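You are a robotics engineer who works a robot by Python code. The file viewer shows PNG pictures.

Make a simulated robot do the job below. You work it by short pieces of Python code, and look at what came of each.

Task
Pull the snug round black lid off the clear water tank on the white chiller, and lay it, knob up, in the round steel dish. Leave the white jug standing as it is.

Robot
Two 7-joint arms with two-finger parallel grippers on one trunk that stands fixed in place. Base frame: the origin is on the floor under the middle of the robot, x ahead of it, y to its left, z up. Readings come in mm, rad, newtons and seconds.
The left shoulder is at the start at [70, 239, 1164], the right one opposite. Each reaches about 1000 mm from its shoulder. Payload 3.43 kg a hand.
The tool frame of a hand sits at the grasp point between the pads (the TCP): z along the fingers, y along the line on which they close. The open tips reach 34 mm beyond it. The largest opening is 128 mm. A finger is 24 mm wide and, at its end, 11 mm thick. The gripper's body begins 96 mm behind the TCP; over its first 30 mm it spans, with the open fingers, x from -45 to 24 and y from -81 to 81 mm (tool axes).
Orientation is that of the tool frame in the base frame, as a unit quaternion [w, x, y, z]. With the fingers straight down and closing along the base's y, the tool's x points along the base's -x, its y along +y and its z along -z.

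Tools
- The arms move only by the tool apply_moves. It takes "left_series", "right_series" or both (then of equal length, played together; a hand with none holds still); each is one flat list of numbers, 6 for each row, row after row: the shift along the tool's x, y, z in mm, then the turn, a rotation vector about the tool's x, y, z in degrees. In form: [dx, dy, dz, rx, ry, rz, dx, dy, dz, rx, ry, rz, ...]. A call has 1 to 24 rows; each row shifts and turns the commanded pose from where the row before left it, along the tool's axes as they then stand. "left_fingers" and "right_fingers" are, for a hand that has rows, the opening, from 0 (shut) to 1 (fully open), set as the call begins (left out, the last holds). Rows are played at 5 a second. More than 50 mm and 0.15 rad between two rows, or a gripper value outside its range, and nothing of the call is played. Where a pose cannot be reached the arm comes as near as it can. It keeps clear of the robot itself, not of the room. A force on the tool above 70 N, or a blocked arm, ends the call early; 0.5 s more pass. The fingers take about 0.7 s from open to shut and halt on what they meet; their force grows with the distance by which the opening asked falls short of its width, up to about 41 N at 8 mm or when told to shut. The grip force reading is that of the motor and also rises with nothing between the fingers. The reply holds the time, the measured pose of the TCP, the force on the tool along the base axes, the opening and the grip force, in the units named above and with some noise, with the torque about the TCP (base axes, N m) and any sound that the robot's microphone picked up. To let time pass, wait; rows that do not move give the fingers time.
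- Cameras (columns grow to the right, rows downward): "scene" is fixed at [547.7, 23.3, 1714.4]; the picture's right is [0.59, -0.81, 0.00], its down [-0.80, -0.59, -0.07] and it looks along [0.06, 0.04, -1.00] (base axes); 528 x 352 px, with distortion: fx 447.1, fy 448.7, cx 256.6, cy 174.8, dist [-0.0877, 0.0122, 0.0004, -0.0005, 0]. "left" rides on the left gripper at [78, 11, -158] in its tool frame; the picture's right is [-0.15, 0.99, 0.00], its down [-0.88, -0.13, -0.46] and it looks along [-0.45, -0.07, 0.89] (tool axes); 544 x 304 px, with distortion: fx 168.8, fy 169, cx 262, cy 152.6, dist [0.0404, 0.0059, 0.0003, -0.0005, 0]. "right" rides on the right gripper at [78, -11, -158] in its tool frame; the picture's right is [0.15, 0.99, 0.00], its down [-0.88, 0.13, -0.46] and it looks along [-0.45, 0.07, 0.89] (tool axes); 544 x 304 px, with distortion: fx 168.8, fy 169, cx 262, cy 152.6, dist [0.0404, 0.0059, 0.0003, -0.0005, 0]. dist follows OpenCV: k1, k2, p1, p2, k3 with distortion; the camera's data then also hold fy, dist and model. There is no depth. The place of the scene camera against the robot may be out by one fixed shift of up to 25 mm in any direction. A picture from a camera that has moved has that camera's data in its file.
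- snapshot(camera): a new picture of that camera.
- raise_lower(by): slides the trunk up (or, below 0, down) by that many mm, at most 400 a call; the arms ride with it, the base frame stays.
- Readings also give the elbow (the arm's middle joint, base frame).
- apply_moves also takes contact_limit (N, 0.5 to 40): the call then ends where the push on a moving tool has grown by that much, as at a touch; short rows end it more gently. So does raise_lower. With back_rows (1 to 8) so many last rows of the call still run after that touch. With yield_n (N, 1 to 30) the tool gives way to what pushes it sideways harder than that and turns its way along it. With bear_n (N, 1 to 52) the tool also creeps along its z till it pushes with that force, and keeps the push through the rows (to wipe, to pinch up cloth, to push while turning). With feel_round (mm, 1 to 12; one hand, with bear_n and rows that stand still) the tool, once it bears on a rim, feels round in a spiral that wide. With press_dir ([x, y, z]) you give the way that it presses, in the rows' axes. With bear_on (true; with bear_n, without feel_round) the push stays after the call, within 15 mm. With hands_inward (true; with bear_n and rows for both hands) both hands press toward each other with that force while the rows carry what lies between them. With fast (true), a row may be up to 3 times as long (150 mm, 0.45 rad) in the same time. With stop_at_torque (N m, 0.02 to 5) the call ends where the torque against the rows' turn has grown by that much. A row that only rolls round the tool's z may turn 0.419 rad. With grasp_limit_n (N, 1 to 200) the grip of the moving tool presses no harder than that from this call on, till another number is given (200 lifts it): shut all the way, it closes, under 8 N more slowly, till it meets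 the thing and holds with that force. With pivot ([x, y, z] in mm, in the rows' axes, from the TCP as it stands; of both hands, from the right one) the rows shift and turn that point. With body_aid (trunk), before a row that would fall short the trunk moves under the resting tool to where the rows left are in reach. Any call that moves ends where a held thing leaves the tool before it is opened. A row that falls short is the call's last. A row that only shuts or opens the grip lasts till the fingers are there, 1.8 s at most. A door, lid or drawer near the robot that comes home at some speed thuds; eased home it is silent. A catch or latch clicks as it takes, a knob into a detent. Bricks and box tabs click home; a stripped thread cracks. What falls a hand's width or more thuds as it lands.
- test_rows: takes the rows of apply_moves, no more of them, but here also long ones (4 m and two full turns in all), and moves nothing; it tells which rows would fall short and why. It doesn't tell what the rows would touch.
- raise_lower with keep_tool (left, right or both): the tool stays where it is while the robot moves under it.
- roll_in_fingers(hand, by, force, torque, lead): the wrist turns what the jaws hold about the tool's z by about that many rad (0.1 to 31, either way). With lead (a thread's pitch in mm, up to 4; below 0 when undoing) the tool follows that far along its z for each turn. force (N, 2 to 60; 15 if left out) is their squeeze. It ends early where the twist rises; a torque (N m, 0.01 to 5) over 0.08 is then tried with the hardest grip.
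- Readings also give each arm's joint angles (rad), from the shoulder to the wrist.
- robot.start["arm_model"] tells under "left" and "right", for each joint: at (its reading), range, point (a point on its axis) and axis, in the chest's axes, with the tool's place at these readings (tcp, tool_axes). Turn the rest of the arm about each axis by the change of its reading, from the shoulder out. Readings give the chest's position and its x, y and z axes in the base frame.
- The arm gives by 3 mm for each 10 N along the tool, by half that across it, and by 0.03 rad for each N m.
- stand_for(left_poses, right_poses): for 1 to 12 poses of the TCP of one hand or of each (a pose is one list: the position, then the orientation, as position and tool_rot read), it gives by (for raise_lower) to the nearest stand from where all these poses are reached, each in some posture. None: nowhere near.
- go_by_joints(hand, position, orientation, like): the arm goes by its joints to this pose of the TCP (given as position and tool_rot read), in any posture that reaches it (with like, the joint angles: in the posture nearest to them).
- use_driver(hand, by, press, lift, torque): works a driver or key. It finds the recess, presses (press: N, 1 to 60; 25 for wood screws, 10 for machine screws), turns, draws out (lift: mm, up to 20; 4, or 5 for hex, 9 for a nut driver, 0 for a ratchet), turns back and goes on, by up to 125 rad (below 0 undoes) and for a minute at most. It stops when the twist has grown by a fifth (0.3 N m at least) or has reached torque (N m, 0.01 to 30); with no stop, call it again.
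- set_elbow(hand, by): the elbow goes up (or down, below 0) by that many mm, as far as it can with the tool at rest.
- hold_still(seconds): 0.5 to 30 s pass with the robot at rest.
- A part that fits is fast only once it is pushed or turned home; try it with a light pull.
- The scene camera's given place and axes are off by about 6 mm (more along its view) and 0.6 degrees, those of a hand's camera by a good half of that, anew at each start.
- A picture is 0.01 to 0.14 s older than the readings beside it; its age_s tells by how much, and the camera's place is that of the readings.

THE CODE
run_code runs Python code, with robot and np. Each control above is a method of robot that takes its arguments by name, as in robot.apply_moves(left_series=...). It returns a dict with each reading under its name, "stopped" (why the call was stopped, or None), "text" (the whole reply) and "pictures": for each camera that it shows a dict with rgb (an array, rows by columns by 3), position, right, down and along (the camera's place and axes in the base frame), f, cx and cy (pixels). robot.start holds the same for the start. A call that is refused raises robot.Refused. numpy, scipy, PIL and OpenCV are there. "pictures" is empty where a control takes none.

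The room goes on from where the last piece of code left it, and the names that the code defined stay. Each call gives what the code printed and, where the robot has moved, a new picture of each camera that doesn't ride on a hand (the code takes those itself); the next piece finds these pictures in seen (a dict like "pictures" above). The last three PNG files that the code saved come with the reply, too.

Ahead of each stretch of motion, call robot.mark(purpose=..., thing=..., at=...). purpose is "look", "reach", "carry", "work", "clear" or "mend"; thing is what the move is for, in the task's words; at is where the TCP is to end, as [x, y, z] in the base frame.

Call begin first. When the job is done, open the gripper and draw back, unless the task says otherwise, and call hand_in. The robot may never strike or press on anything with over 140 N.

Request:
begin()

```text
The code runs in /workdir/runs/start0.
time_s: 0.0
left_position: [665.0, 252.6, 1094.3]
left_tool_rot: [-0.001, 0.0, 1.0, 0.0]
left_ft_force: [0.7, 0.1, -0.3]
left_torque: [0.0, 0.0, -0.04]
left_finger_gap: 128.1
left_gripper_force: 0.0
left_joint angles: [1.665, 0.632, -1.251, 1.473, -1.531, 1.95, -2.281]
left_elbow: [431.8, 468.2, 1208.4]
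right_position: [666.8, -276.8, 1064.9]
right_tool_rot: [0.0, 0.0, 1.0, 0.001]
right_ft_force: [-0.3, 0.0, 0.6]
right_torque: [-0.01, 0.0, 0.01]
right_finger_gap: 128.1
right_gripper_force: 0.0
right_joint angles: [1.525, 0.653, -1.093, 1.494, 1.491, -2.014, 0.813]
right_elbow: [428.2, -475.4, 1162.7]
trunk travel left (down, up): [-644.0, 296.0]
chest position: [4.6, -0.2, 1164.2]
chest axes: [[1.0, 0.0, -0.0048], [0.0, 1.0, 0.0001], [0.0048, -0.0001, 1.0]]
at 0 s; pictures: scene
```

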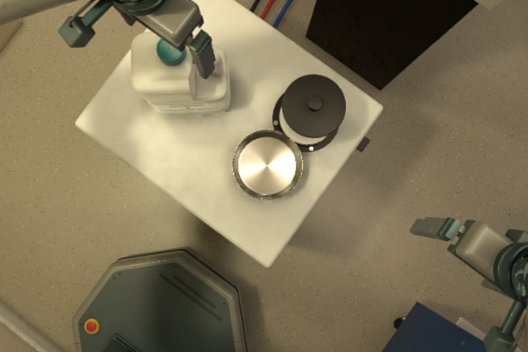

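```python
from PIL import Image
import cv2
print(robot.start.keys())
P={}
for c in ['scene','left','right']:
    r=robot.snapshot(camera=c)
    p=r['pictures'][c]; P[c]=p
    print({k:v for k,v in p.items() if k!='rgb'})
    Image.fromarray(p['rgb']).resize((p['rgb'].shape[1]*3,p['rgb'].shape[0]*3),Image.BICUBIC).save(c+'.png')
print(robot.start['arm_model'])
```

```text
dict_keys(['stopped', 'text', 'time_s', 'left_position', 'left_tool_rot', 'left_ft_force', 'left_torque', 'left_finger_gap', 'left_gripper_force', 'left_joint angles', 'left_elbow', 'right_position', 'right_tool_rot', 'right_ft_force', 'right_torque', 'right_finger_gap', 'right_gripper_force', 'right_joint angles', 'right_elbow', 'trunk travel left (down, up)', 'chest position', 'chest axes', 'pictures', 'arm_model'])
{'position': array([ 547.7,   23.3, 1714.4]), 'right': array([ 0.5909, -0.8068,  0.    ]), 'down': array([-0.8046, -0.5893, -0.0728]), 'along': array([ 0.0587,  0.043 , -0.9973]), 'f': 447.1, 'cx': 256.6, 'cy': 174.8, 'fy': 448.7, 'dist': array([-0.0877,  0.0122,  0.0004, -0.0005,  0.    ]), 'model': 'radial', 'age_s': 0.092}
{'position': array([ 589.4,  262.2, 1253.1]), 'right': array([ 1.457e-01,  9.894e-01, -9.000e-04]), 'down': array([ 0.8807, -0.1293,  0.4558]), 'along': array([ 0.4508, -0.0671, -0.8901]), 'f': 168.8, 'cx': 262.0, 'cy': 152.6, 'fy': 169.0, 'dist': array([ 0.0404,  0.0059,  0.0003, -0.0005,  0.    ]), 'model': 'radial', 'age_s': 0.099}
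{'position': array([ 588.6, -288.4, 1223.7]), 'right': array([-0.1473,  0.9891,  0.0011]), 'down': array([0.8803, 0.1306, 0.4561]), 'along': array([ 0.451 ,  0.0681, -0.8899]), 'f': 168.8, 'cx': 262.0, 'cy': 152.6, 'fy': 169.0, 'dist': array([ 0.0404,  0.0059,  0.0003, -0.0005,  0.    ]), 'model': 'radial', 'age_s': 0.103}
{'left': {'at': [1.66522, 0.63163, -1.2507, 1.47306, -1.53083, 1.94936, -2.28045], 'range': [[-1.15192, 2.96706], [-0.40143, 2.56563], [-2.56563, 2.56563], [0.03491, 2.51327], [-2.86234, 2.86234], [-2.00713, 2.00713], [-3.00197, 3.00197]], 'point': [[64.4, 163.4, 0.7], [64.4, 239.5, 0.7], [167.6, 315.4, 10.9], [425.6, 467.5, 47.0], [514.9, 413.2, 88.7], [652.8, 251.9, 174.5], [653.3, 251.9, 119.5]], 'axis': [[0.0, -1.0, 0.0001], [-0.0991, 0.0001, 0.9951], [-0.8031, -0.5905, -0.08], [0.279, -0.254, -0.9261], [-0.6024, 0.7047, -0.3748], [0.7584, 0.6518, 0.0065], [-0.0085, -0.0001, 1.0]], 'slides': [False, False, False, False, False, False, False], 'tcp': [654.8, 251.9, -61.5], 'tool_axes': [[-1.0, -0.0003, -0.0085], [-0.0003, 1.0, 0.0001], [0.0085, 0.0001, -1.0]]}, 'right': {'at': [1.52472, 0.65275, -1.0931, 1.49453, 1.48999, -2.01324, 0.81332], 'range': [[-1.15192, 2.96706], [-0.40143, 2.56563], [-2.56563, 2.56563], [0.03491, 2.51327], [-2.86234, 2.86234], [-2.00713, 2.00713], [-3.00197, 3.00197]], 'point': [[64.4, -163.2, 0.7], [64.4, -239.4, 0.7], [166.4, -317.4, -3.5], [422.6, -476.6, 0.9], [513.5, -427.3, 45.4], [654.7, -276.9, 144.6], [655.2, -276.9, 89.6]], 'axis': [[0.0, -1.0, 0.0001], [-0.0413, -0.0001, -0.9991], [0.7937, -0.6074, -0.0328], [-0.2423, -0.3651, 0.8989], [0.6169, 0.6571, 0.4332], [0.7268, -0.6868, 0.0067], [0.0086, -0.0006, -1.0]], 'slides': [False, False, False, False, False, False, False], 'tcp': [656.8, -277.0, -91.4], 'tool_axes':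 [[-1.0, -0.0005, -0.0086], [-0.0005, 1.0, -0.0006], [0.0086, -0.0006, -1.0]]}}
at 0 s; pictures: scene.png, left.png, right.png
```

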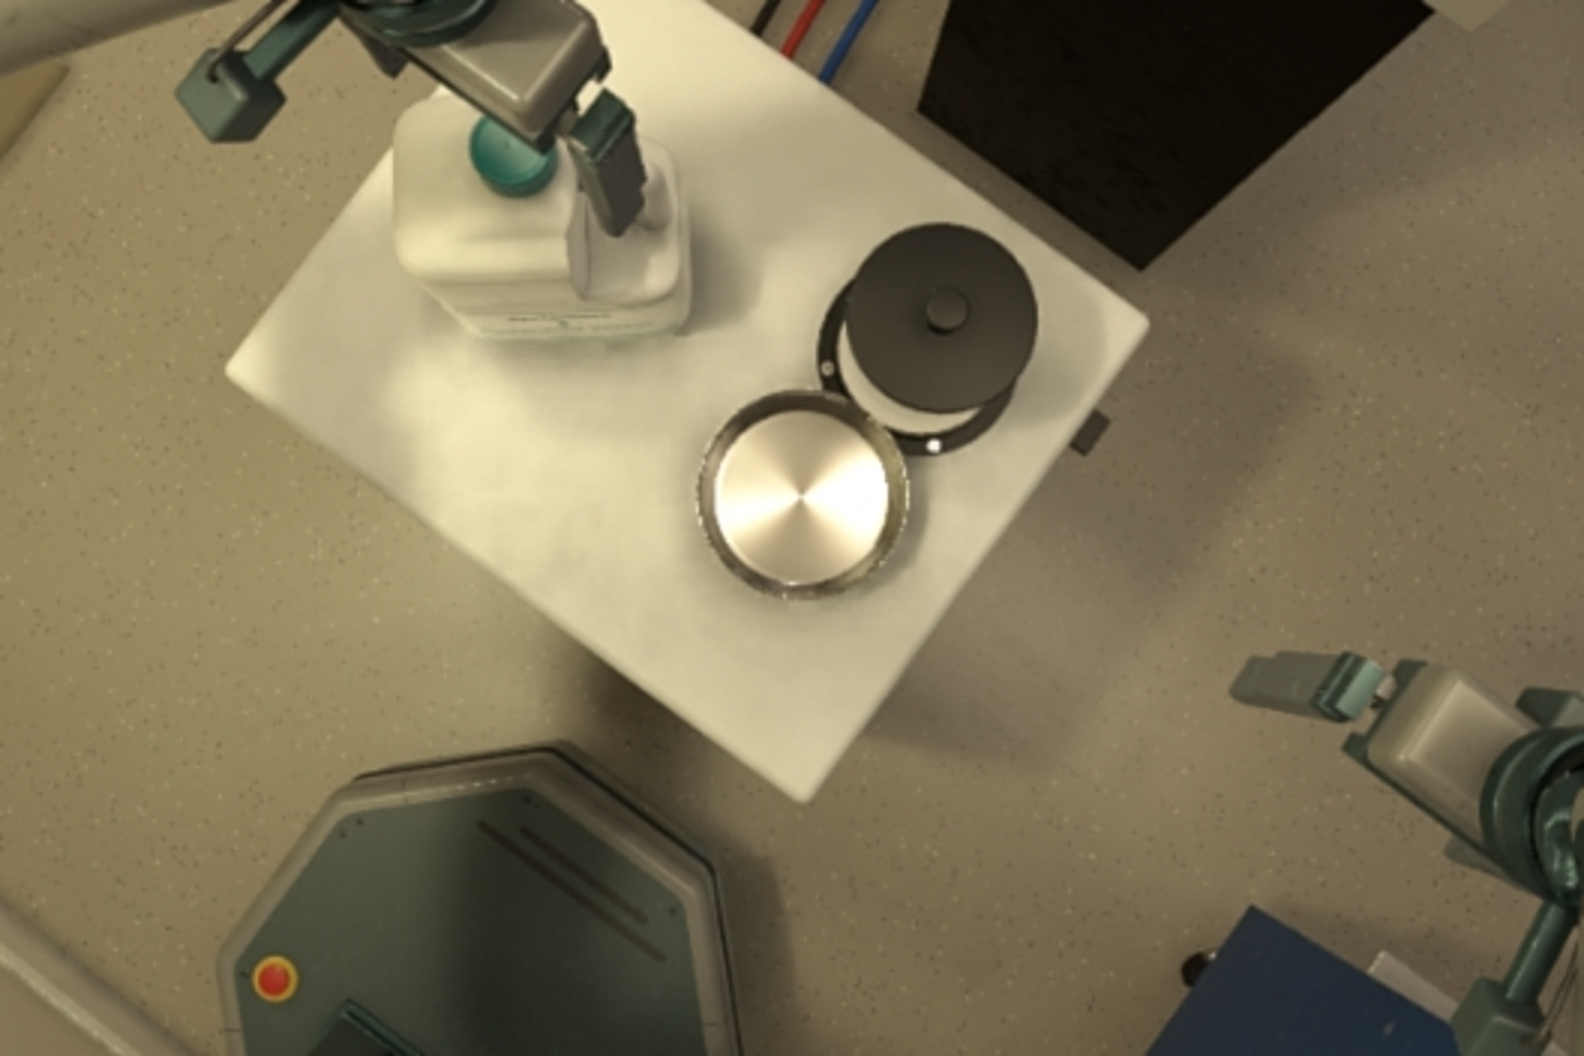

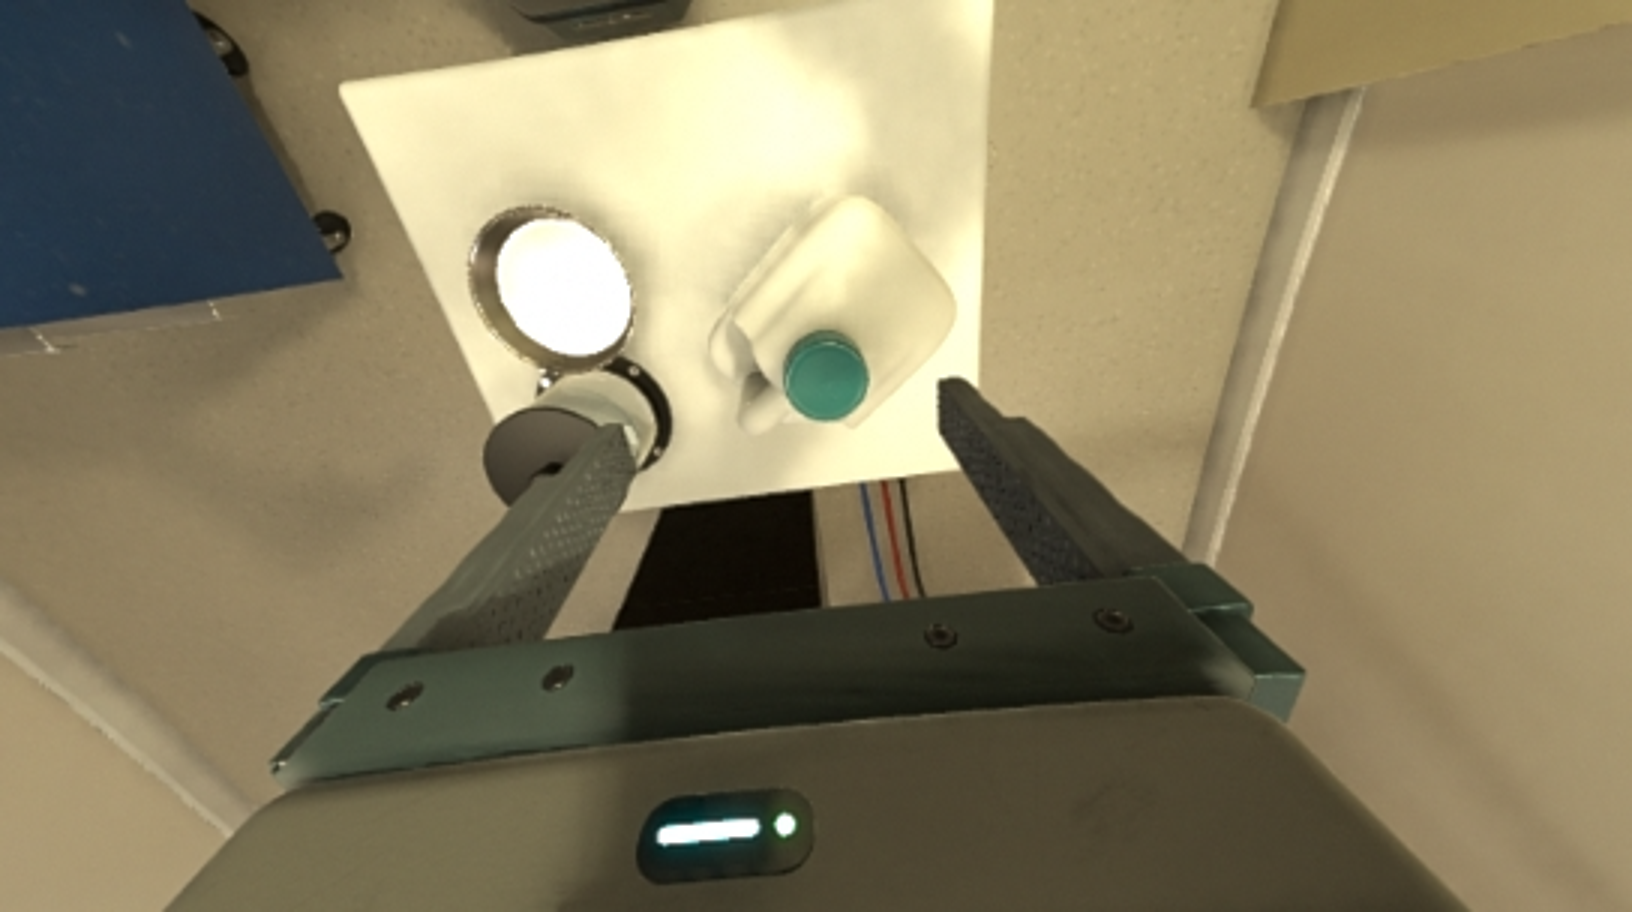

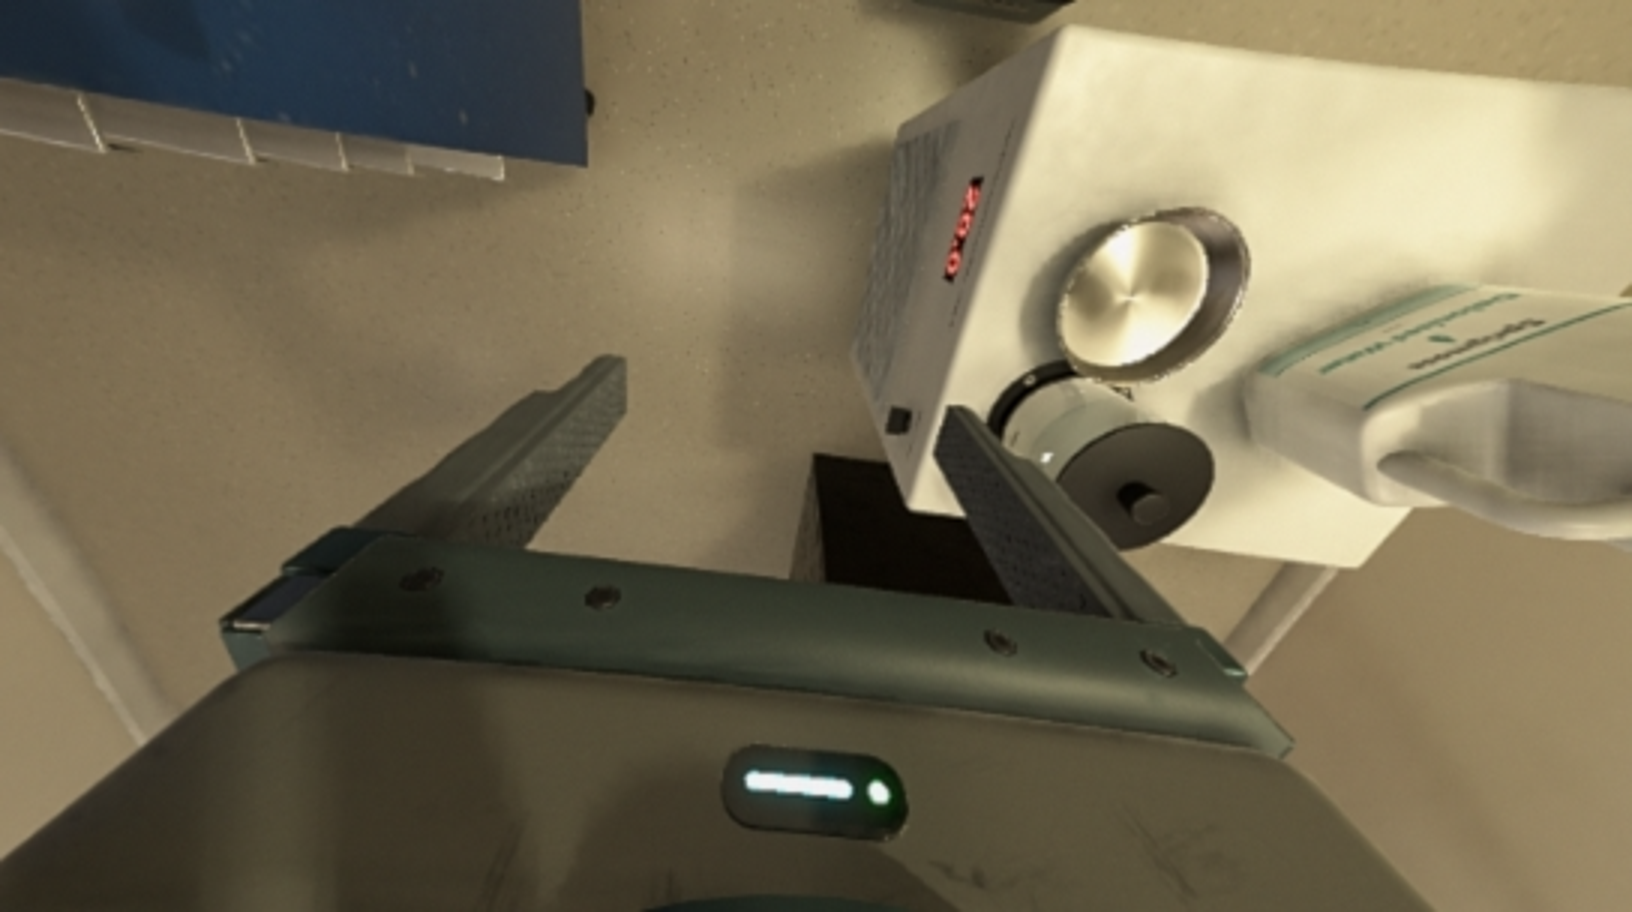

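```python
from scipy.spatial.transform import Rotation as Rot
from scipy.optimize import least_squares
def Kof(p): return np.array([[p['f'],0,p['cx']],[0,p['fy'],p['cy']],[0,0,1.]])
def Rof(p): return np.array([p['right'],p['down'],p['along']]).T
def ray(p,uv):
    n=cv2.undistortPoints(np.array(uv,float).reshape(1,1,2),Kof(p),np.array(p['dist'])).ravel()
    d=Rof(p)@np.array([n[0],n[1],1]); return np.array(p['position'],float),d/np.linalg.norm(d)
def proj(p,X):
    X=np.atleast_2d(X); Xc=(X-p['position'])@np.linalg.inv(Rof(p)).T
    return cv2.projectPoints(Xc.astype(float),np.zeros(3),np.zeros(3),Kof(p),np.array(p['dist']))[0].reshape(-1,2)
def onz(p,uv,z):
    o,d=ray(p,uv); return o+d*(z-o[2])/d[2]
def tri(obs):
    A=np.zeros((3,3));b=np.zeros(3);rs=[ray(p,uv) for p,uv in obs]
    for o,d in rs:
        M=np.eye(3)-np.outer(d,d);A+=M;b+=M@o
    X=np.linalg.solve(A,b)
    return X.round(1),[round(float(np.linalg.norm(np.cross(X-o,d))),1) for o,d in rs]
def s3(u,v): return ((u+.5)/3-.5,(v+.5)/3-.5)
S,L,R=P['scene'],P['left'],P['right']
print('corner near right',tri([(S,s3(806,803)),(L,s3(340,86)),(R,s3(1064,26))]),tri([(L,s3(340,86)),(R,s3(1064,26))]))
print('corner far right',tri([(S,s3(1151,321)),(R,s3(910,511))]))
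print('corner far left',tri([(L,s3(979,468)),(R,s3(1360,568))]))
print('knob',tri([(S,s3(947,309)),(R,s3(1149,508))]))
print('dish centre',tri([(S,s3(801,497)),(R,s3(1131,298))]))
def zoom(p,box,k,name,pts=None):
    x0,y0,x1,y1=box
    im=cv2.resize(p['rgb'][y0:y1,x0:x1],None,fx=k,fy=k,interpolation=cv2.INTER_CUBIC)
    im=(255*(im/255.)**0.7).astype(np.uint8)
    if pts is not None:
        for u,v in pts: cv2.circle(im,(int(round((u-x0+.5)*k-.5)),int(round((v-y0+.5)*k-.5))),1,(255,0,0),-1)
    Image.fromarray(im).save(name)
zoom(S,(220,60,370,210),7,'a.png')
zoom(R,(310,55,440,195),8,'b.png')
zoom(L,(140,55,250,185),8,'c.png')
```

```text
corner near right (array([456.4, -88.1, 716.7]), [12.6, 9.2, 10.3]) (array([456.2, -96. , 717. ]), [6.8, 6.8])
corner far right (array([917.7, -79.5, 675.3]), [0.1, 0.1])
corner far left (array([894. , 443.2, 723.5]), [7.3, 7.3])
knob (array([779.6,  51.4, 852. ]), [1.3, 1.3])
dish centre (array([633.9,  61.2, 698.1]), [4.6, 4.6])
at 0 s; pictures: a.png, b.png, c.png
```

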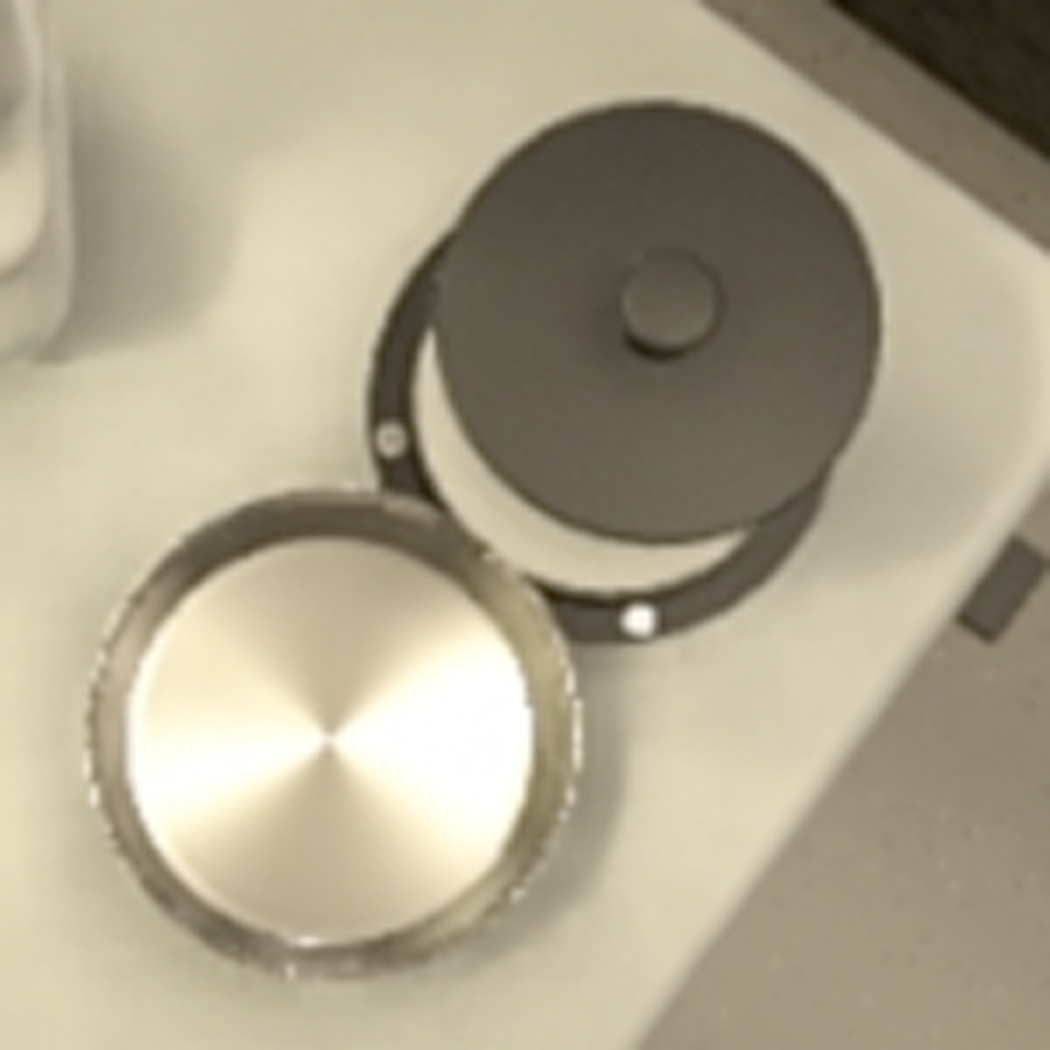

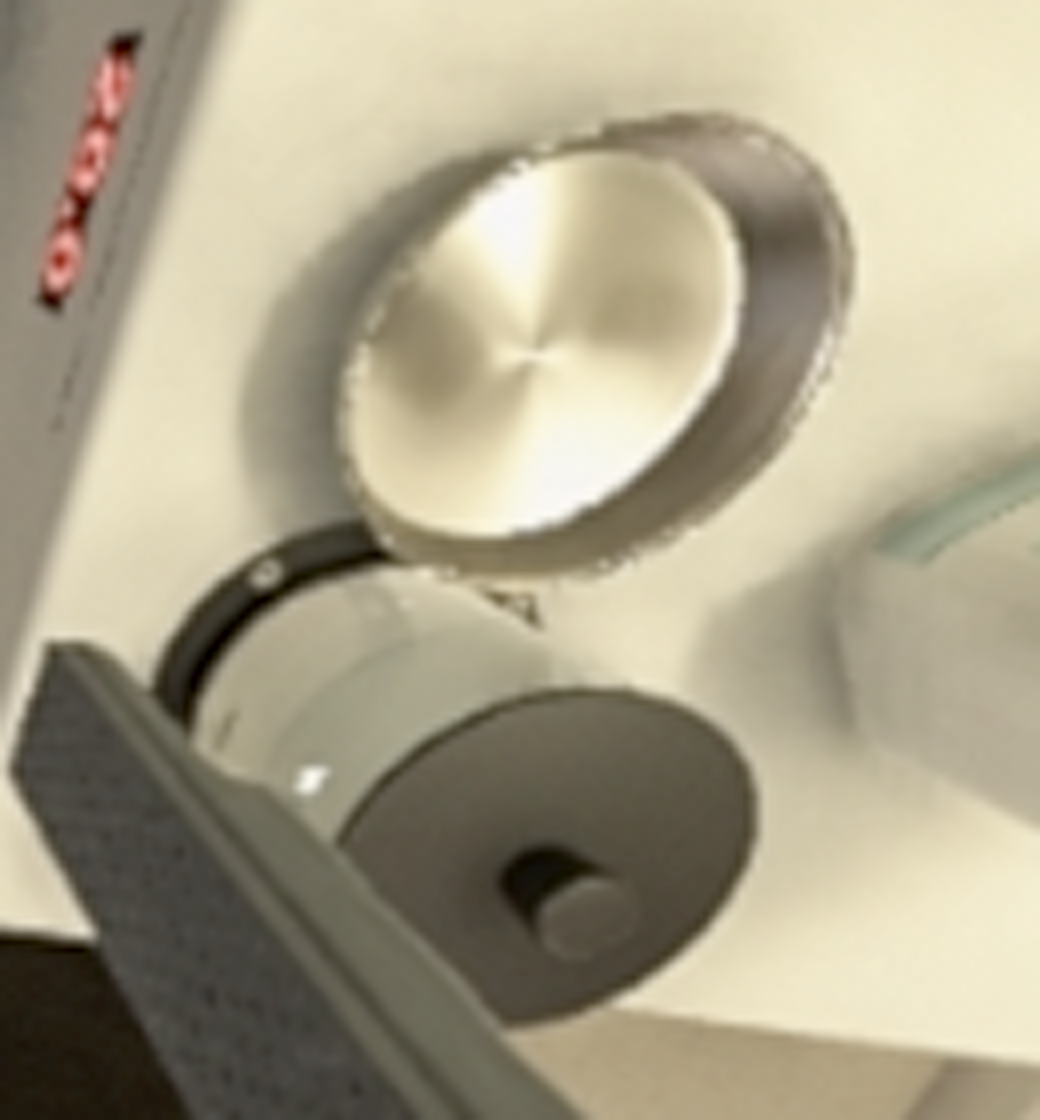

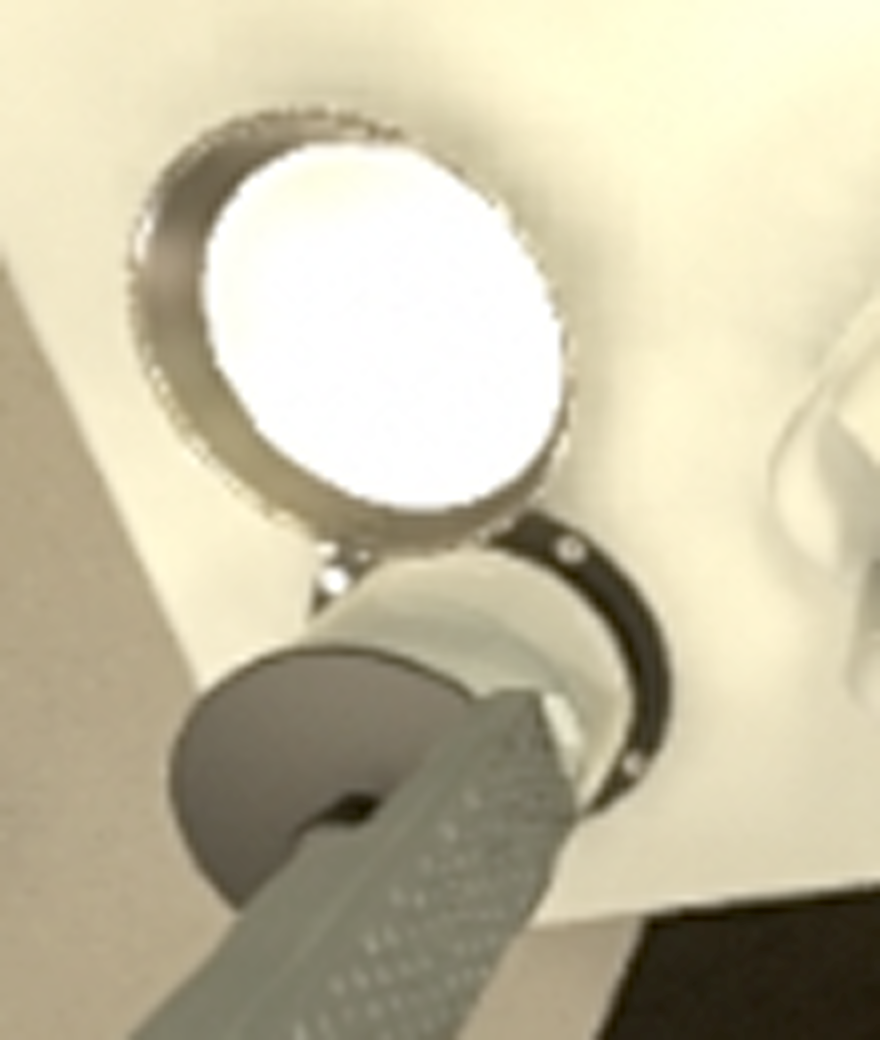

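```python
def Z(pts,o,k): return [((u+.5)/k-.5+o[0],(v+.5)/k-.5+o[1]) for u,v in pts]
zs=lambda p:Z(p,(220,60),7); zr=lambda p:Z(p,(310,55),8); zl=lambda p:Z(p,(140,55),8)
cams={'S':S,'L':L,'R':R}
circ={'lid':{'S':zs([(660,100),(880,320),(660,543),(432,320),(815,165),(500,165),(500,478),(815,480)]),
 'R':zr([(600,688),(700,715),(758,810),(720,910),(620,1000),(520,1027),(345,835),(400,770),(500,710)]),
 'L':zl([(330,646),(230,675),(170,780),(195,860),(238,910),(420,668),(470,697)])},
'rim':{'S':zs([(335,486),(583,735),(335,980),(85,735),(160,560),(510,908),(160,908)]),
 'R':zr([(700,113),(800,150),(855,265),(810,410),(700,520),(530,582),(400,550),(340,420),(400,275),(520,160),(610,125)]),
 'L':zl([(300,106),(190,150),(130,275),(165,410),(280,520),(420,556),(530,505),(575,400),(530,240),(420,140)])},
'floor':{'S':zs([(330,537),(532,740),(330,945),(128,740)]),
 'R':zr([(600,152),(700,185),(742,280),(690,410),(600,495),(480,538),(390,505)]),
 'L':zl([(350,143),(250,180),(205,290),(250,415),(340,492),(430,510),(520,470),(562,370)])},
'knob':{'S':zs([(672,250),(722,300),(672,349),(622,300)]),'R':zr([(595,875),(636,905),(575,960),(538,925)])}}
pts={'c1':{'S':s3(806,803),'L':s3(340,86),'R':s3(1064,26)},'c2':{'S':s3(1151,321),'R':s3(910,511)},'c3':{'L':s3(979,468),'R':s3(1360,568)},
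's1':{'S':zs([(638,620)])[0],'L':zl([(334,580)])[0],'R':zr([(265,574)])[0]},'s2':{'S':zs([(390,438)])[0],'L':zl([(571,547)])[0]}}
init={'lid':[780,50,830,63],'rim':[634,60,740,78],'floor':[634,60,705,65],'knob':[780,50,852,14],'c1':[456,-90,705],'c2':[900,-90,705],'c3':[900,440,705],'s1':[720,10,710],'s2':[720,110,710]}
def adj(p,d):
    q=dict(p); R0=Rof(p); q['position']=p['position']+R0@d[:3]
    R1=R0@Rot.from_rotvec(np.radians(d[3:])).as_matrix()
    q['right'],q['down'],q['along']=R1.T; return q
def bundle():
    keys=list(init); x0=np.concatenate([np.zeros(18)]+[init[k] for k in keys])
    def un(x):
        D={'S':x[:6],'L':x[6:12],'R':x[12:18]}; i=18; V={}
        for k in keys: n=len(init[k]); V[k]=x[i:i+n]; i+=n
        return D,V
    def res(x):
        D,V=un(x); C={k:adj(cams[k],D[k[0]]) for k in cams}; r=[]
        r+=list(D['S']/[12,12,15,.5,.5,.5])+list(D['L']/[2.5,2.5,3,.3,.3,.3])+list(D['R']/[2.5,2.5,3,.3,.3,.3])
        for k,o in circ.items():
            c=V[k]
            for cn,ps in o.items():
                for uv in ps:
                    X=onz(C[cn],uv,c[2]); d=X-c[:3]; Y=c[:3]+d/np.linalg.norm(d)*c[3]
                    r.append(np.sign(np.linalg.norm(d)-c[3])*np.linalg.norm(proj(C[cn],Y)[0]-uv)/.5)
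        for k,o in pts.items():
            for cn,uv in o.items(): r+=list((proj(C[cn],V[k])[0]-uv)/(1.0 if k[0]=='c' else .4))
        return np.array(r)
    s=least_squares(res,x0); D,V=un(s.x); sd=un(np.sqrt(np.diag(np.linalg.inv(s.jac.T@s.jac))))[1]
    print('rms',np.sqrt(np.mean(s.fun**2)))
    for k in D: print(k,D[k].round(2))
    for k in V: print(k,V[k].round(1),sd[k].round(1))
    return D,V
D,V=bundle()
print('jug cap',tri([(adj(S,D['S']),s3(514,150)),(adj(L,D['L']),s3(826,380))]))
```

```text
rms 0.5711339642312286
S [12.59  5.27 11.85 -0.58  0.36  0.32]
L [ 0.17 -1.97 -2.72  0.29 -0.02  0.03]
R [-0.34  1.92  2.13 -0.37 -0.22  0.1 ]
lid [771.1  27.3 852.4  62. ] [3.  2.4 4.4 0.6]
rim [634.1  35.9 759.9  74.4] [2.7 2.4 5.3 0.7]
floor [634.1  35.4 732.3  63. ] [2.7 2.5 5.7 0.6]
knob [771.3  26.8 878.2  13.6] [3.  2.5 4.3 0.4]
c1 [456.2 -96.5 715.2] [3.2 2.9 6.6]
c2 [895.2 -98.9 723.1] [ 5.7  3.4 10.4]
c3 [900.  447.8 715.8] [6.4 7.7 9.2]
s1 [722.4 -21.  724.8] [3.1 2.5 6. ]
s2 [722.7  76.4 725. ] [3.2 2.7 7. ]
jug cap (array([676.5, 270.8, 981.4]), [1.0, 1.0])
at 0 s; pictures: none, as the robot has not moved
```

```python
def Rq(q): return Rot.from_quat([q[1],q[2],q[3],q[0]])
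Rdown=Rq([0,0,1,0])
def rows_for(p0,R0,poses):
    out=[];p=np.array(p0,float);Rr=R0
    for q,Rn in poses:
        out+=list(Rr.inv().apply(np.array(q)-p))+list(np.degrees((Rr.inv()*Rn).as_rotvec())); p=np.array(q,float);Rr=Rn
    return [float(v) for v in out]
def bez(ctrl,n):
    ctrl=np.array(ctrl,float); t=np.linspace(0,1,400)[:,None]; c=[np.repeat(k[None],400,0) for k in ctrl]
    while len(c)>1: c=[a*(1-t)+b*t for a,b in zip(c[:-1],c[1:])]
    c=c[0]; s=np.r_[0,np.cumsum(np.linalg.norm(np.diff(c,axis=0),axis=1))]
    u=np.arange(1,n+1)/n; e=(1-np.cos(np.pi*u))/2*s[-1]
    return np.array([np.interp(e,s,c[:,i]) for i in range(3)]).T
p0=np.array(robot.start['right_position']);R0=Rq(robot.start['right_tool_rot'])
path=bez([p0,[755,-20,1030],[771,27,955]],12)
rows1=rows_for(p0,R0,[(q,Rdown) for q in path])
print(np.linalg.norm(np.array(rows1).reshape(-1,6)[:,:3],axis=1).round(0))
print(robot.test_rows(right_series=rows_for(p0,R0,[(q,Rdown) for q in list(path)+[[771,27,889],[771,27,950],[634,35,950],[634,35,770],[634,35,960]]]))['text'])
```

```text
[ 6. 17. 28. 36. 42. 45. 45. 42. 36. 28. 17.  6.]
every row is in reach
at 0 s; pictures: scene
```

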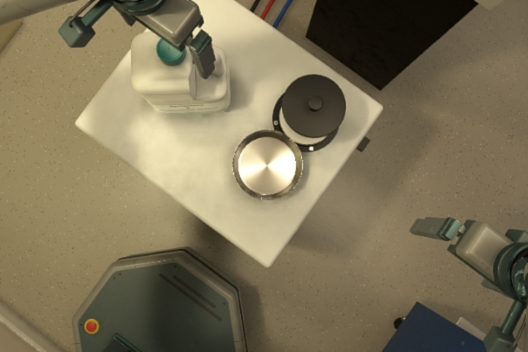

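```python
robot.mark(purpose='reach',thing='knob of the round black lid',at=[771,27,889])
r=robot.apply_moves(right_series=rows1,right_fingers=0.45)
cmd=np.array([771,27,955.])
print(r['text'])
R2=robot.snapshot(camera='right')['pictures']['right']
L2=robot.snapshot(camera='left')['pictures']['left']
print({k:v for k,v in R2.items() if k!='rgb'})
zoom(R2,(0,0,544,304),3,'a.png'); zoom(R2,(200,40,340,220),7,'b.png'); zoom(L2,(90,55,250,205),7,'c.png')
```

```text
time_s: 3.7
left_position: [664.9, 253.0, 1094.6]
left_tool_rot: [-0.001, 0.0, 1.0, 0.0]
left_ft_force: [-0.3, 0.4, -0.7]
left_torque: [-0.02, 0.03, 0.03]
left_finger_gap: 128.1
left_gripper_force: 0.0
left_joint angles: [1.667, 0.632, -1.253, 1.475, -1.529, 1.95, -2.279]
left_elbow: [430.1, 467.7, 1208.5]
right_position: [770.3, 26.1, 954.6]
right_tool_rot: [0.0, -0.001, 1.0, 0.0]
right_ft_force: [0.0, -1.4, -1.1]
right_torque: [0.02, 0.02, -0.02]
right_finger_gap: 57.8
right_gripper_force: 0.1
right_joint angles: [1.58, -0.07, -1.454, 0.675, 1.484, -1.648, 0.74]
right_elbow: [494.5, -179.2, 1169.0]
right joints allow a turn about the tool's z of: [2.269, -3.665]
trunk travel left (down, up): [-644.0, 296.0]
chest position: [5.5, 1.2, 1162.8]
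chest axes: [[1.0, 0.0, -0.0052], [0.0, 1.0, -0.0011], [0.0052, 0.0011, 1.0]]
{'position': array([ 693.3,   14.3, 1111.7]), 'right': array([-1.474e-01,  9.891e-01, -2.000e-04]), 'down': array([0.8814, 0.1314, 0.4536]), 'along': array([ 0.4487,  0.0666, -0.8912]), 'f': 168.8, 'cx': 262.0, 'cy': 152.6, 'fy': 169.0, 'dist': array([ 0.0404,  0.0059,  0.0003, -0.0005,  0.    ]), 'model': 'radial', 'age_s': 0.118}
at 4 s; pictures: scene, a.png, b.png, c.png
```

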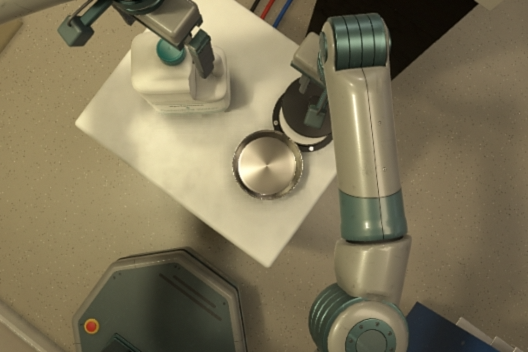

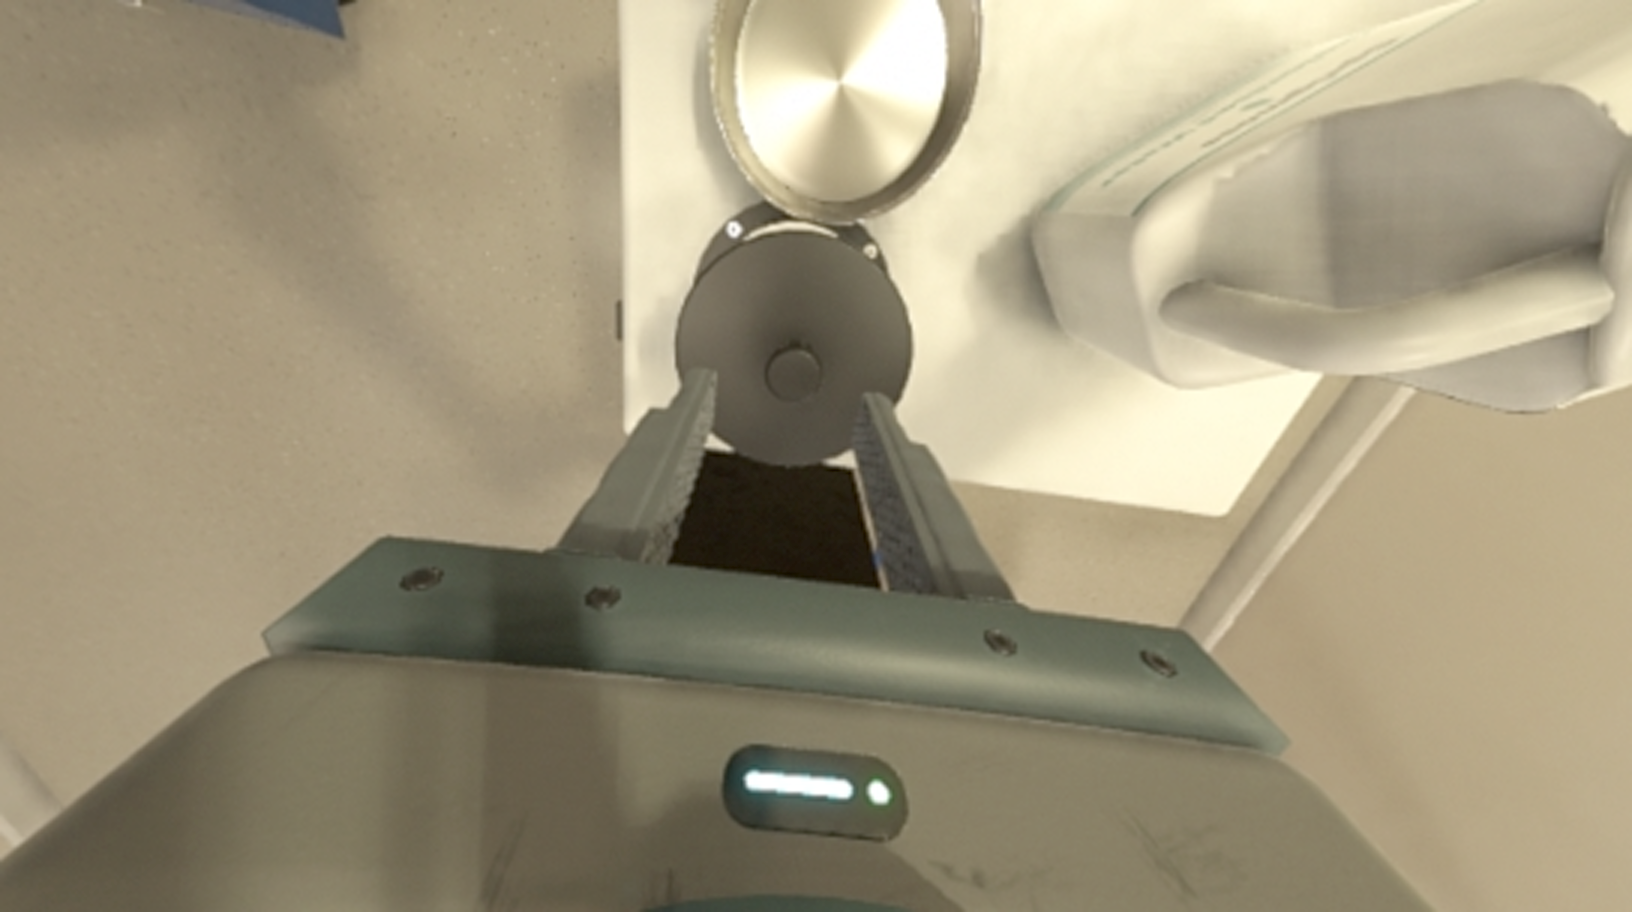

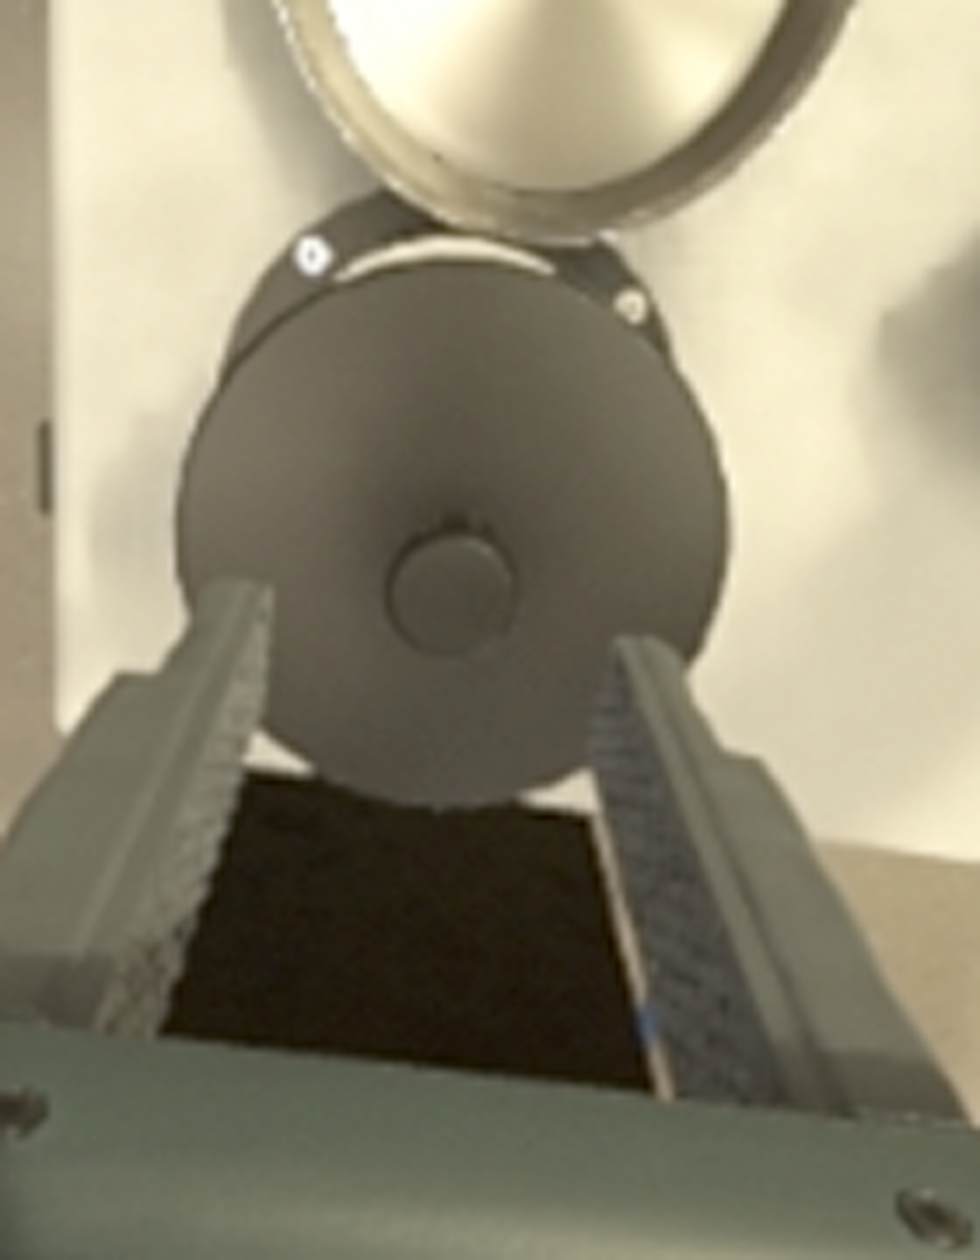

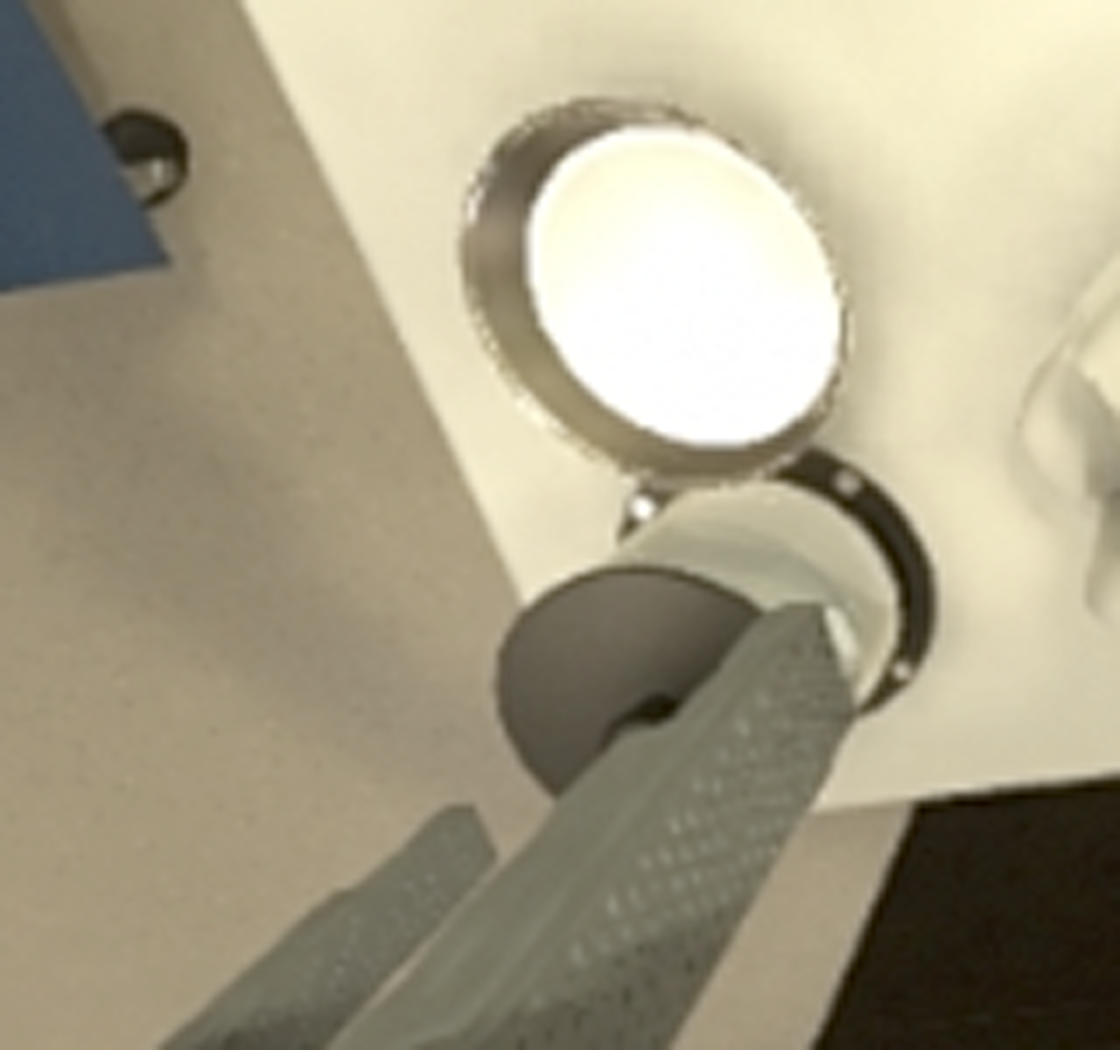

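```python
z2=lambda p:Z(p,(200,40),7)
cams['R2']=R2
circ['lid']['R2']=z2([(450,261),(176,530),(731,545),(440,808),(300,295),(215,395),(680,385),(600,300),(700,660),(560,782),(290,755)])
circ['knob']['R2']=z2([(455,533),(390,593),(514,595),(450,655)])
circ['rim']['R2']=z2([(275,10),(340,135),(440,225),(550,245),(680,208),(780,125),(852,10)])+[s3(709,50),s3(984,30)]
circ['floor']['R2']=z2([(330,10),(400,125),(550,192),(680,150),(780,10)])+[s3(736,70),s3(947,55)]
pts['s1']['R2']=z2([(312,256)])[0]; pts['s2']['R2']=z2([(631,305)])[0]; pts['c3']['R2']=s3(1226,516)
pts['dc']={'S':zs([(330,740)])[0],'R':zr([(535,356)])[0],'R2':s3(842,84)}; init['dc']=[634,35,725]
D,V=bundle()
tip=np.array(r['right_position'])+[0,0,-34]
print(proj(R2,tip),proj(adj(R2,D['R']),tip),z2([(436,662)]))
C=adj(R2,D['R'])
th=np.linspace(0,2*np.pi,50)
pp=[]
for k in circ: pp+=list(proj(C,V[k][:3]+V[k][3]*np.c_[np.cos(th),np.sin(th),0*th]))
for sy in(-1,1):
    for x in np.linspace(-12,12,9): pp+=list(proj(C,tip+[x,sy*28.9,0]))
zoom(R2,(200,0,340,170),7,'b.png',pp)
```

```text
rms 0.646490362542406
S [11.84  4.74 12.03 -0.64  0.43  0.3 ]
L [ 0.17 -2.07 -1.94  0.35 -0.03  0.  ]
R [-0.34  2.01  1.33 -0.33 -0.41  0.03]
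lid [771.4  26.9 850.8  62. ] [2.2 2.1 2.5 0.3]
rim [634.1  35.  757.9  74.7] [2.3 2.2 2.6 0.3]
floor [634.   35.  730.2  63.1] [2.4 2.2 2.9 0.3]
knob [771.2  26.7 876.3  13.3] [2.2 2.1 2.7 0.3]
c1 [455.6 -97.5 713.4] [2.9 2.8 4.2]
c2 [895.9 -99.9 720.8] [4.8 3.1 9. ]
c3 [901.1 447.9 710.3] [4.1 5.9 6.4]
s1 [722.5 -21.9 722.6] [2.5 2.3 3.1]
s2 [722.5  75.6 722.3] [2.4 2.2 4.2]
dc [634.1  36.2 728.6] [2.4 2.3 3.1]
[[262.30874561 138.40931022]] [[263.79348351 135.68111471]] [(261.85714285714283, 134.14285714285714)]
at 4 s; pictures: b.png
```

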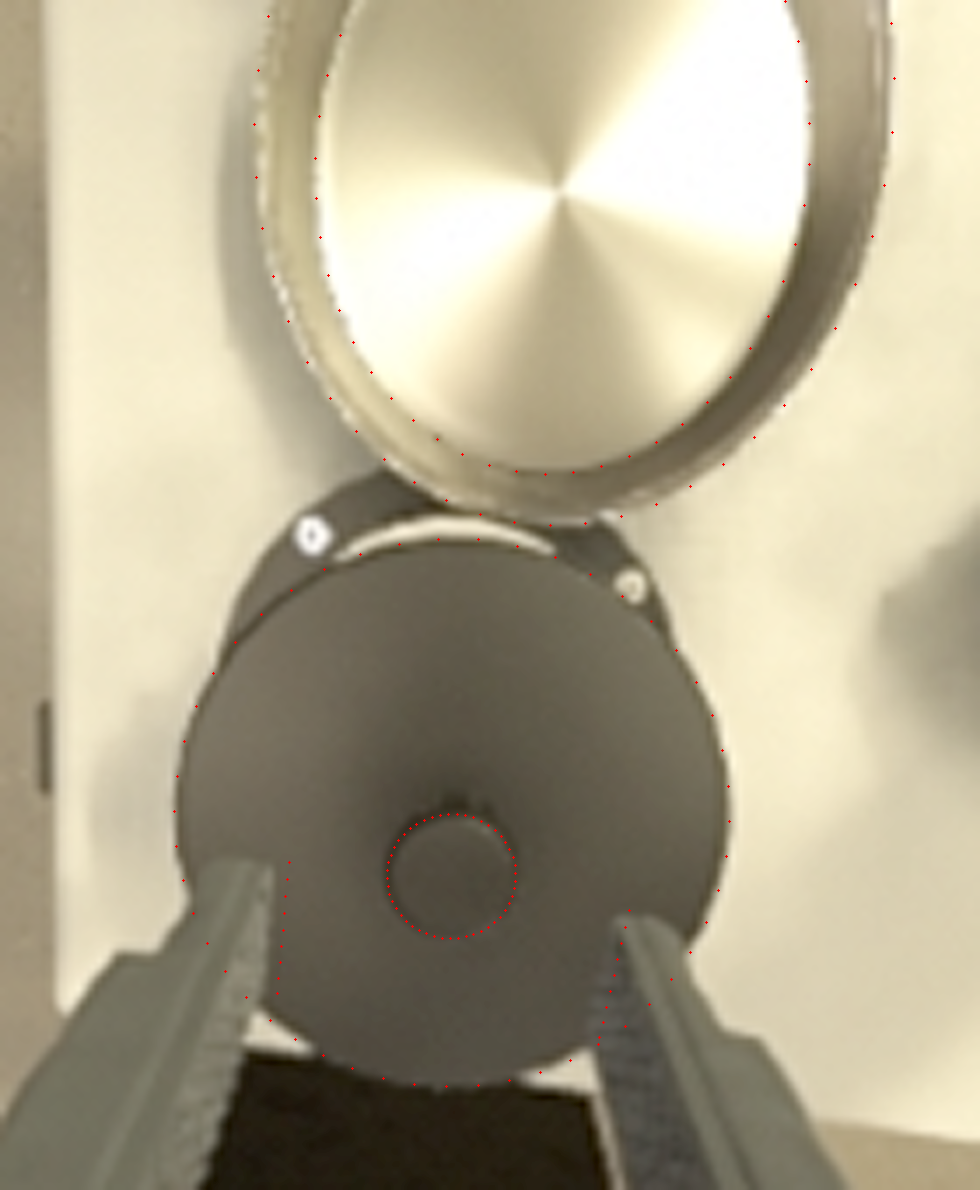

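```python
tip0=np.array(robot.start['right_position'])+[0,0,-34]
known=[('R2',tip+[-11,-28.9,0],z2([(273,585)])[0]),('R2',tip+[-11,28.9,0],z2([(615,636)])[0]),('R2',tip+[11,28.9,0],z2([(588,738)])[0]),
 ('R',tip0+[-11,64,0],zr([(50,643)])[0]),('R',tip0+[11,64,0],zr([(10,768)])[0]),('R',tip0+[-11,-64,0],s3(626,357)),('R',tip0+[11,-64,0],s3(627,408))]
def bundle():
    keys=list(init); x0=np.concatenate([np.zeros(18)]+[init[k] for k in keys])
    def un(x):
        D={'S':x[:6],'L':x[6:12],'R':x[12:18]}; i=18; V={}
        for k in keys: n=len(init[k]); V[k]=x[i:i+n]; i+=n
        return D,V
    def res(x):
        D,V=un(x); C={k:adj(cams[k],D[k[0]]) for k in cams}; r=[]
        r+=list(D['S']/[12,12,15,.5,.5,.5])+list(D['L']/[2.5,2.5,3,.3,.3,.3])+list(D['R']/[2.5,2.5,3,.3,.3,.3])
        for k,o in circ.items():
            c=V[k]
            for cn,ps in o.items():
                for uv in ps:
                    X=onz(C[cn],uv,c[2]); d=X-c[:3]; Y=c[:3]+d/np.linalg.norm(d)*c[3]
                    r.append(np.sign(np.linalg.norm(d)-c[3])*np.linalg.norm(proj(C[cn],Y)[0]-uv)/.5)
        for k,o in pts.items():
            for cn,uv in o.items(): r+=list((proj(C[cn],V[k])[0]-uv)/(1.0 if k[0]=='c' else .4))
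        for cn,X,uv in known: r+=list((proj(C[cn],X)[0]-uv)/[.5,1.2])
        return np.array(r)
    s=least_squares(res,x0); D,V=un(s.x); sd=un(np.sqrt(np.diag(np.linalg.inv(s.jac.T@s.jac))))[1]
    print('rms',np.sqrt(np.mean(s.fun**2)),s.fun[-14:].round(1))
    for k in D: print(k,D[k].round(2))
    for k in V: print(k,V[k].round(1),sd[k].round(1))
    return D,V
D,V=bundle()
```

```text
rms 0.6502617526140491 [ 0.8 -0.1  0.5 -0.4  0.7  1.4 -0.5 -0.9 -0.7 -0.4 -0.1  0.  -0.6  0.5]
S [10.67  3.61 12.85 -0.62  0.42  0.28]
L [ 1.12 -2.09 -1.66  0.35  0.08  0.02]
R [ 1.58  2.33  2.08 -0.36 -0.41  0.01]
lid [771.9  28.8 850.4  62. ] [0.8 0.4 1.5 0.3]
rim [634.7  37.  757.5  74.7] [0.9 0.6 1.7 0.3]
floor [634.5  36.9 729.7  63.1] [1.  0.7 2.  0.3]
knob [771.6  28.7 875.9  13.3] [0.8 0.5 1.7 0.3]
c1 [456.3 -95.6 712.7] [1.8 1.7 3.8]
c2 [896.5 -97.8 720.4] [4.2 2.2 8.7]
c3 [901.8 450.2 709.7] [3.4 5.5 5.8]
s1 [723.1 -19.9 722. ] [1.1 0.8 2.3]
s2 [723.   77.6 721.9] [1.1 0.8 3.5]
dc [634.7  38.1 728.1] [1.  0.8 2.4]
at 4 s; pictures: none, as the robot has not moved
```

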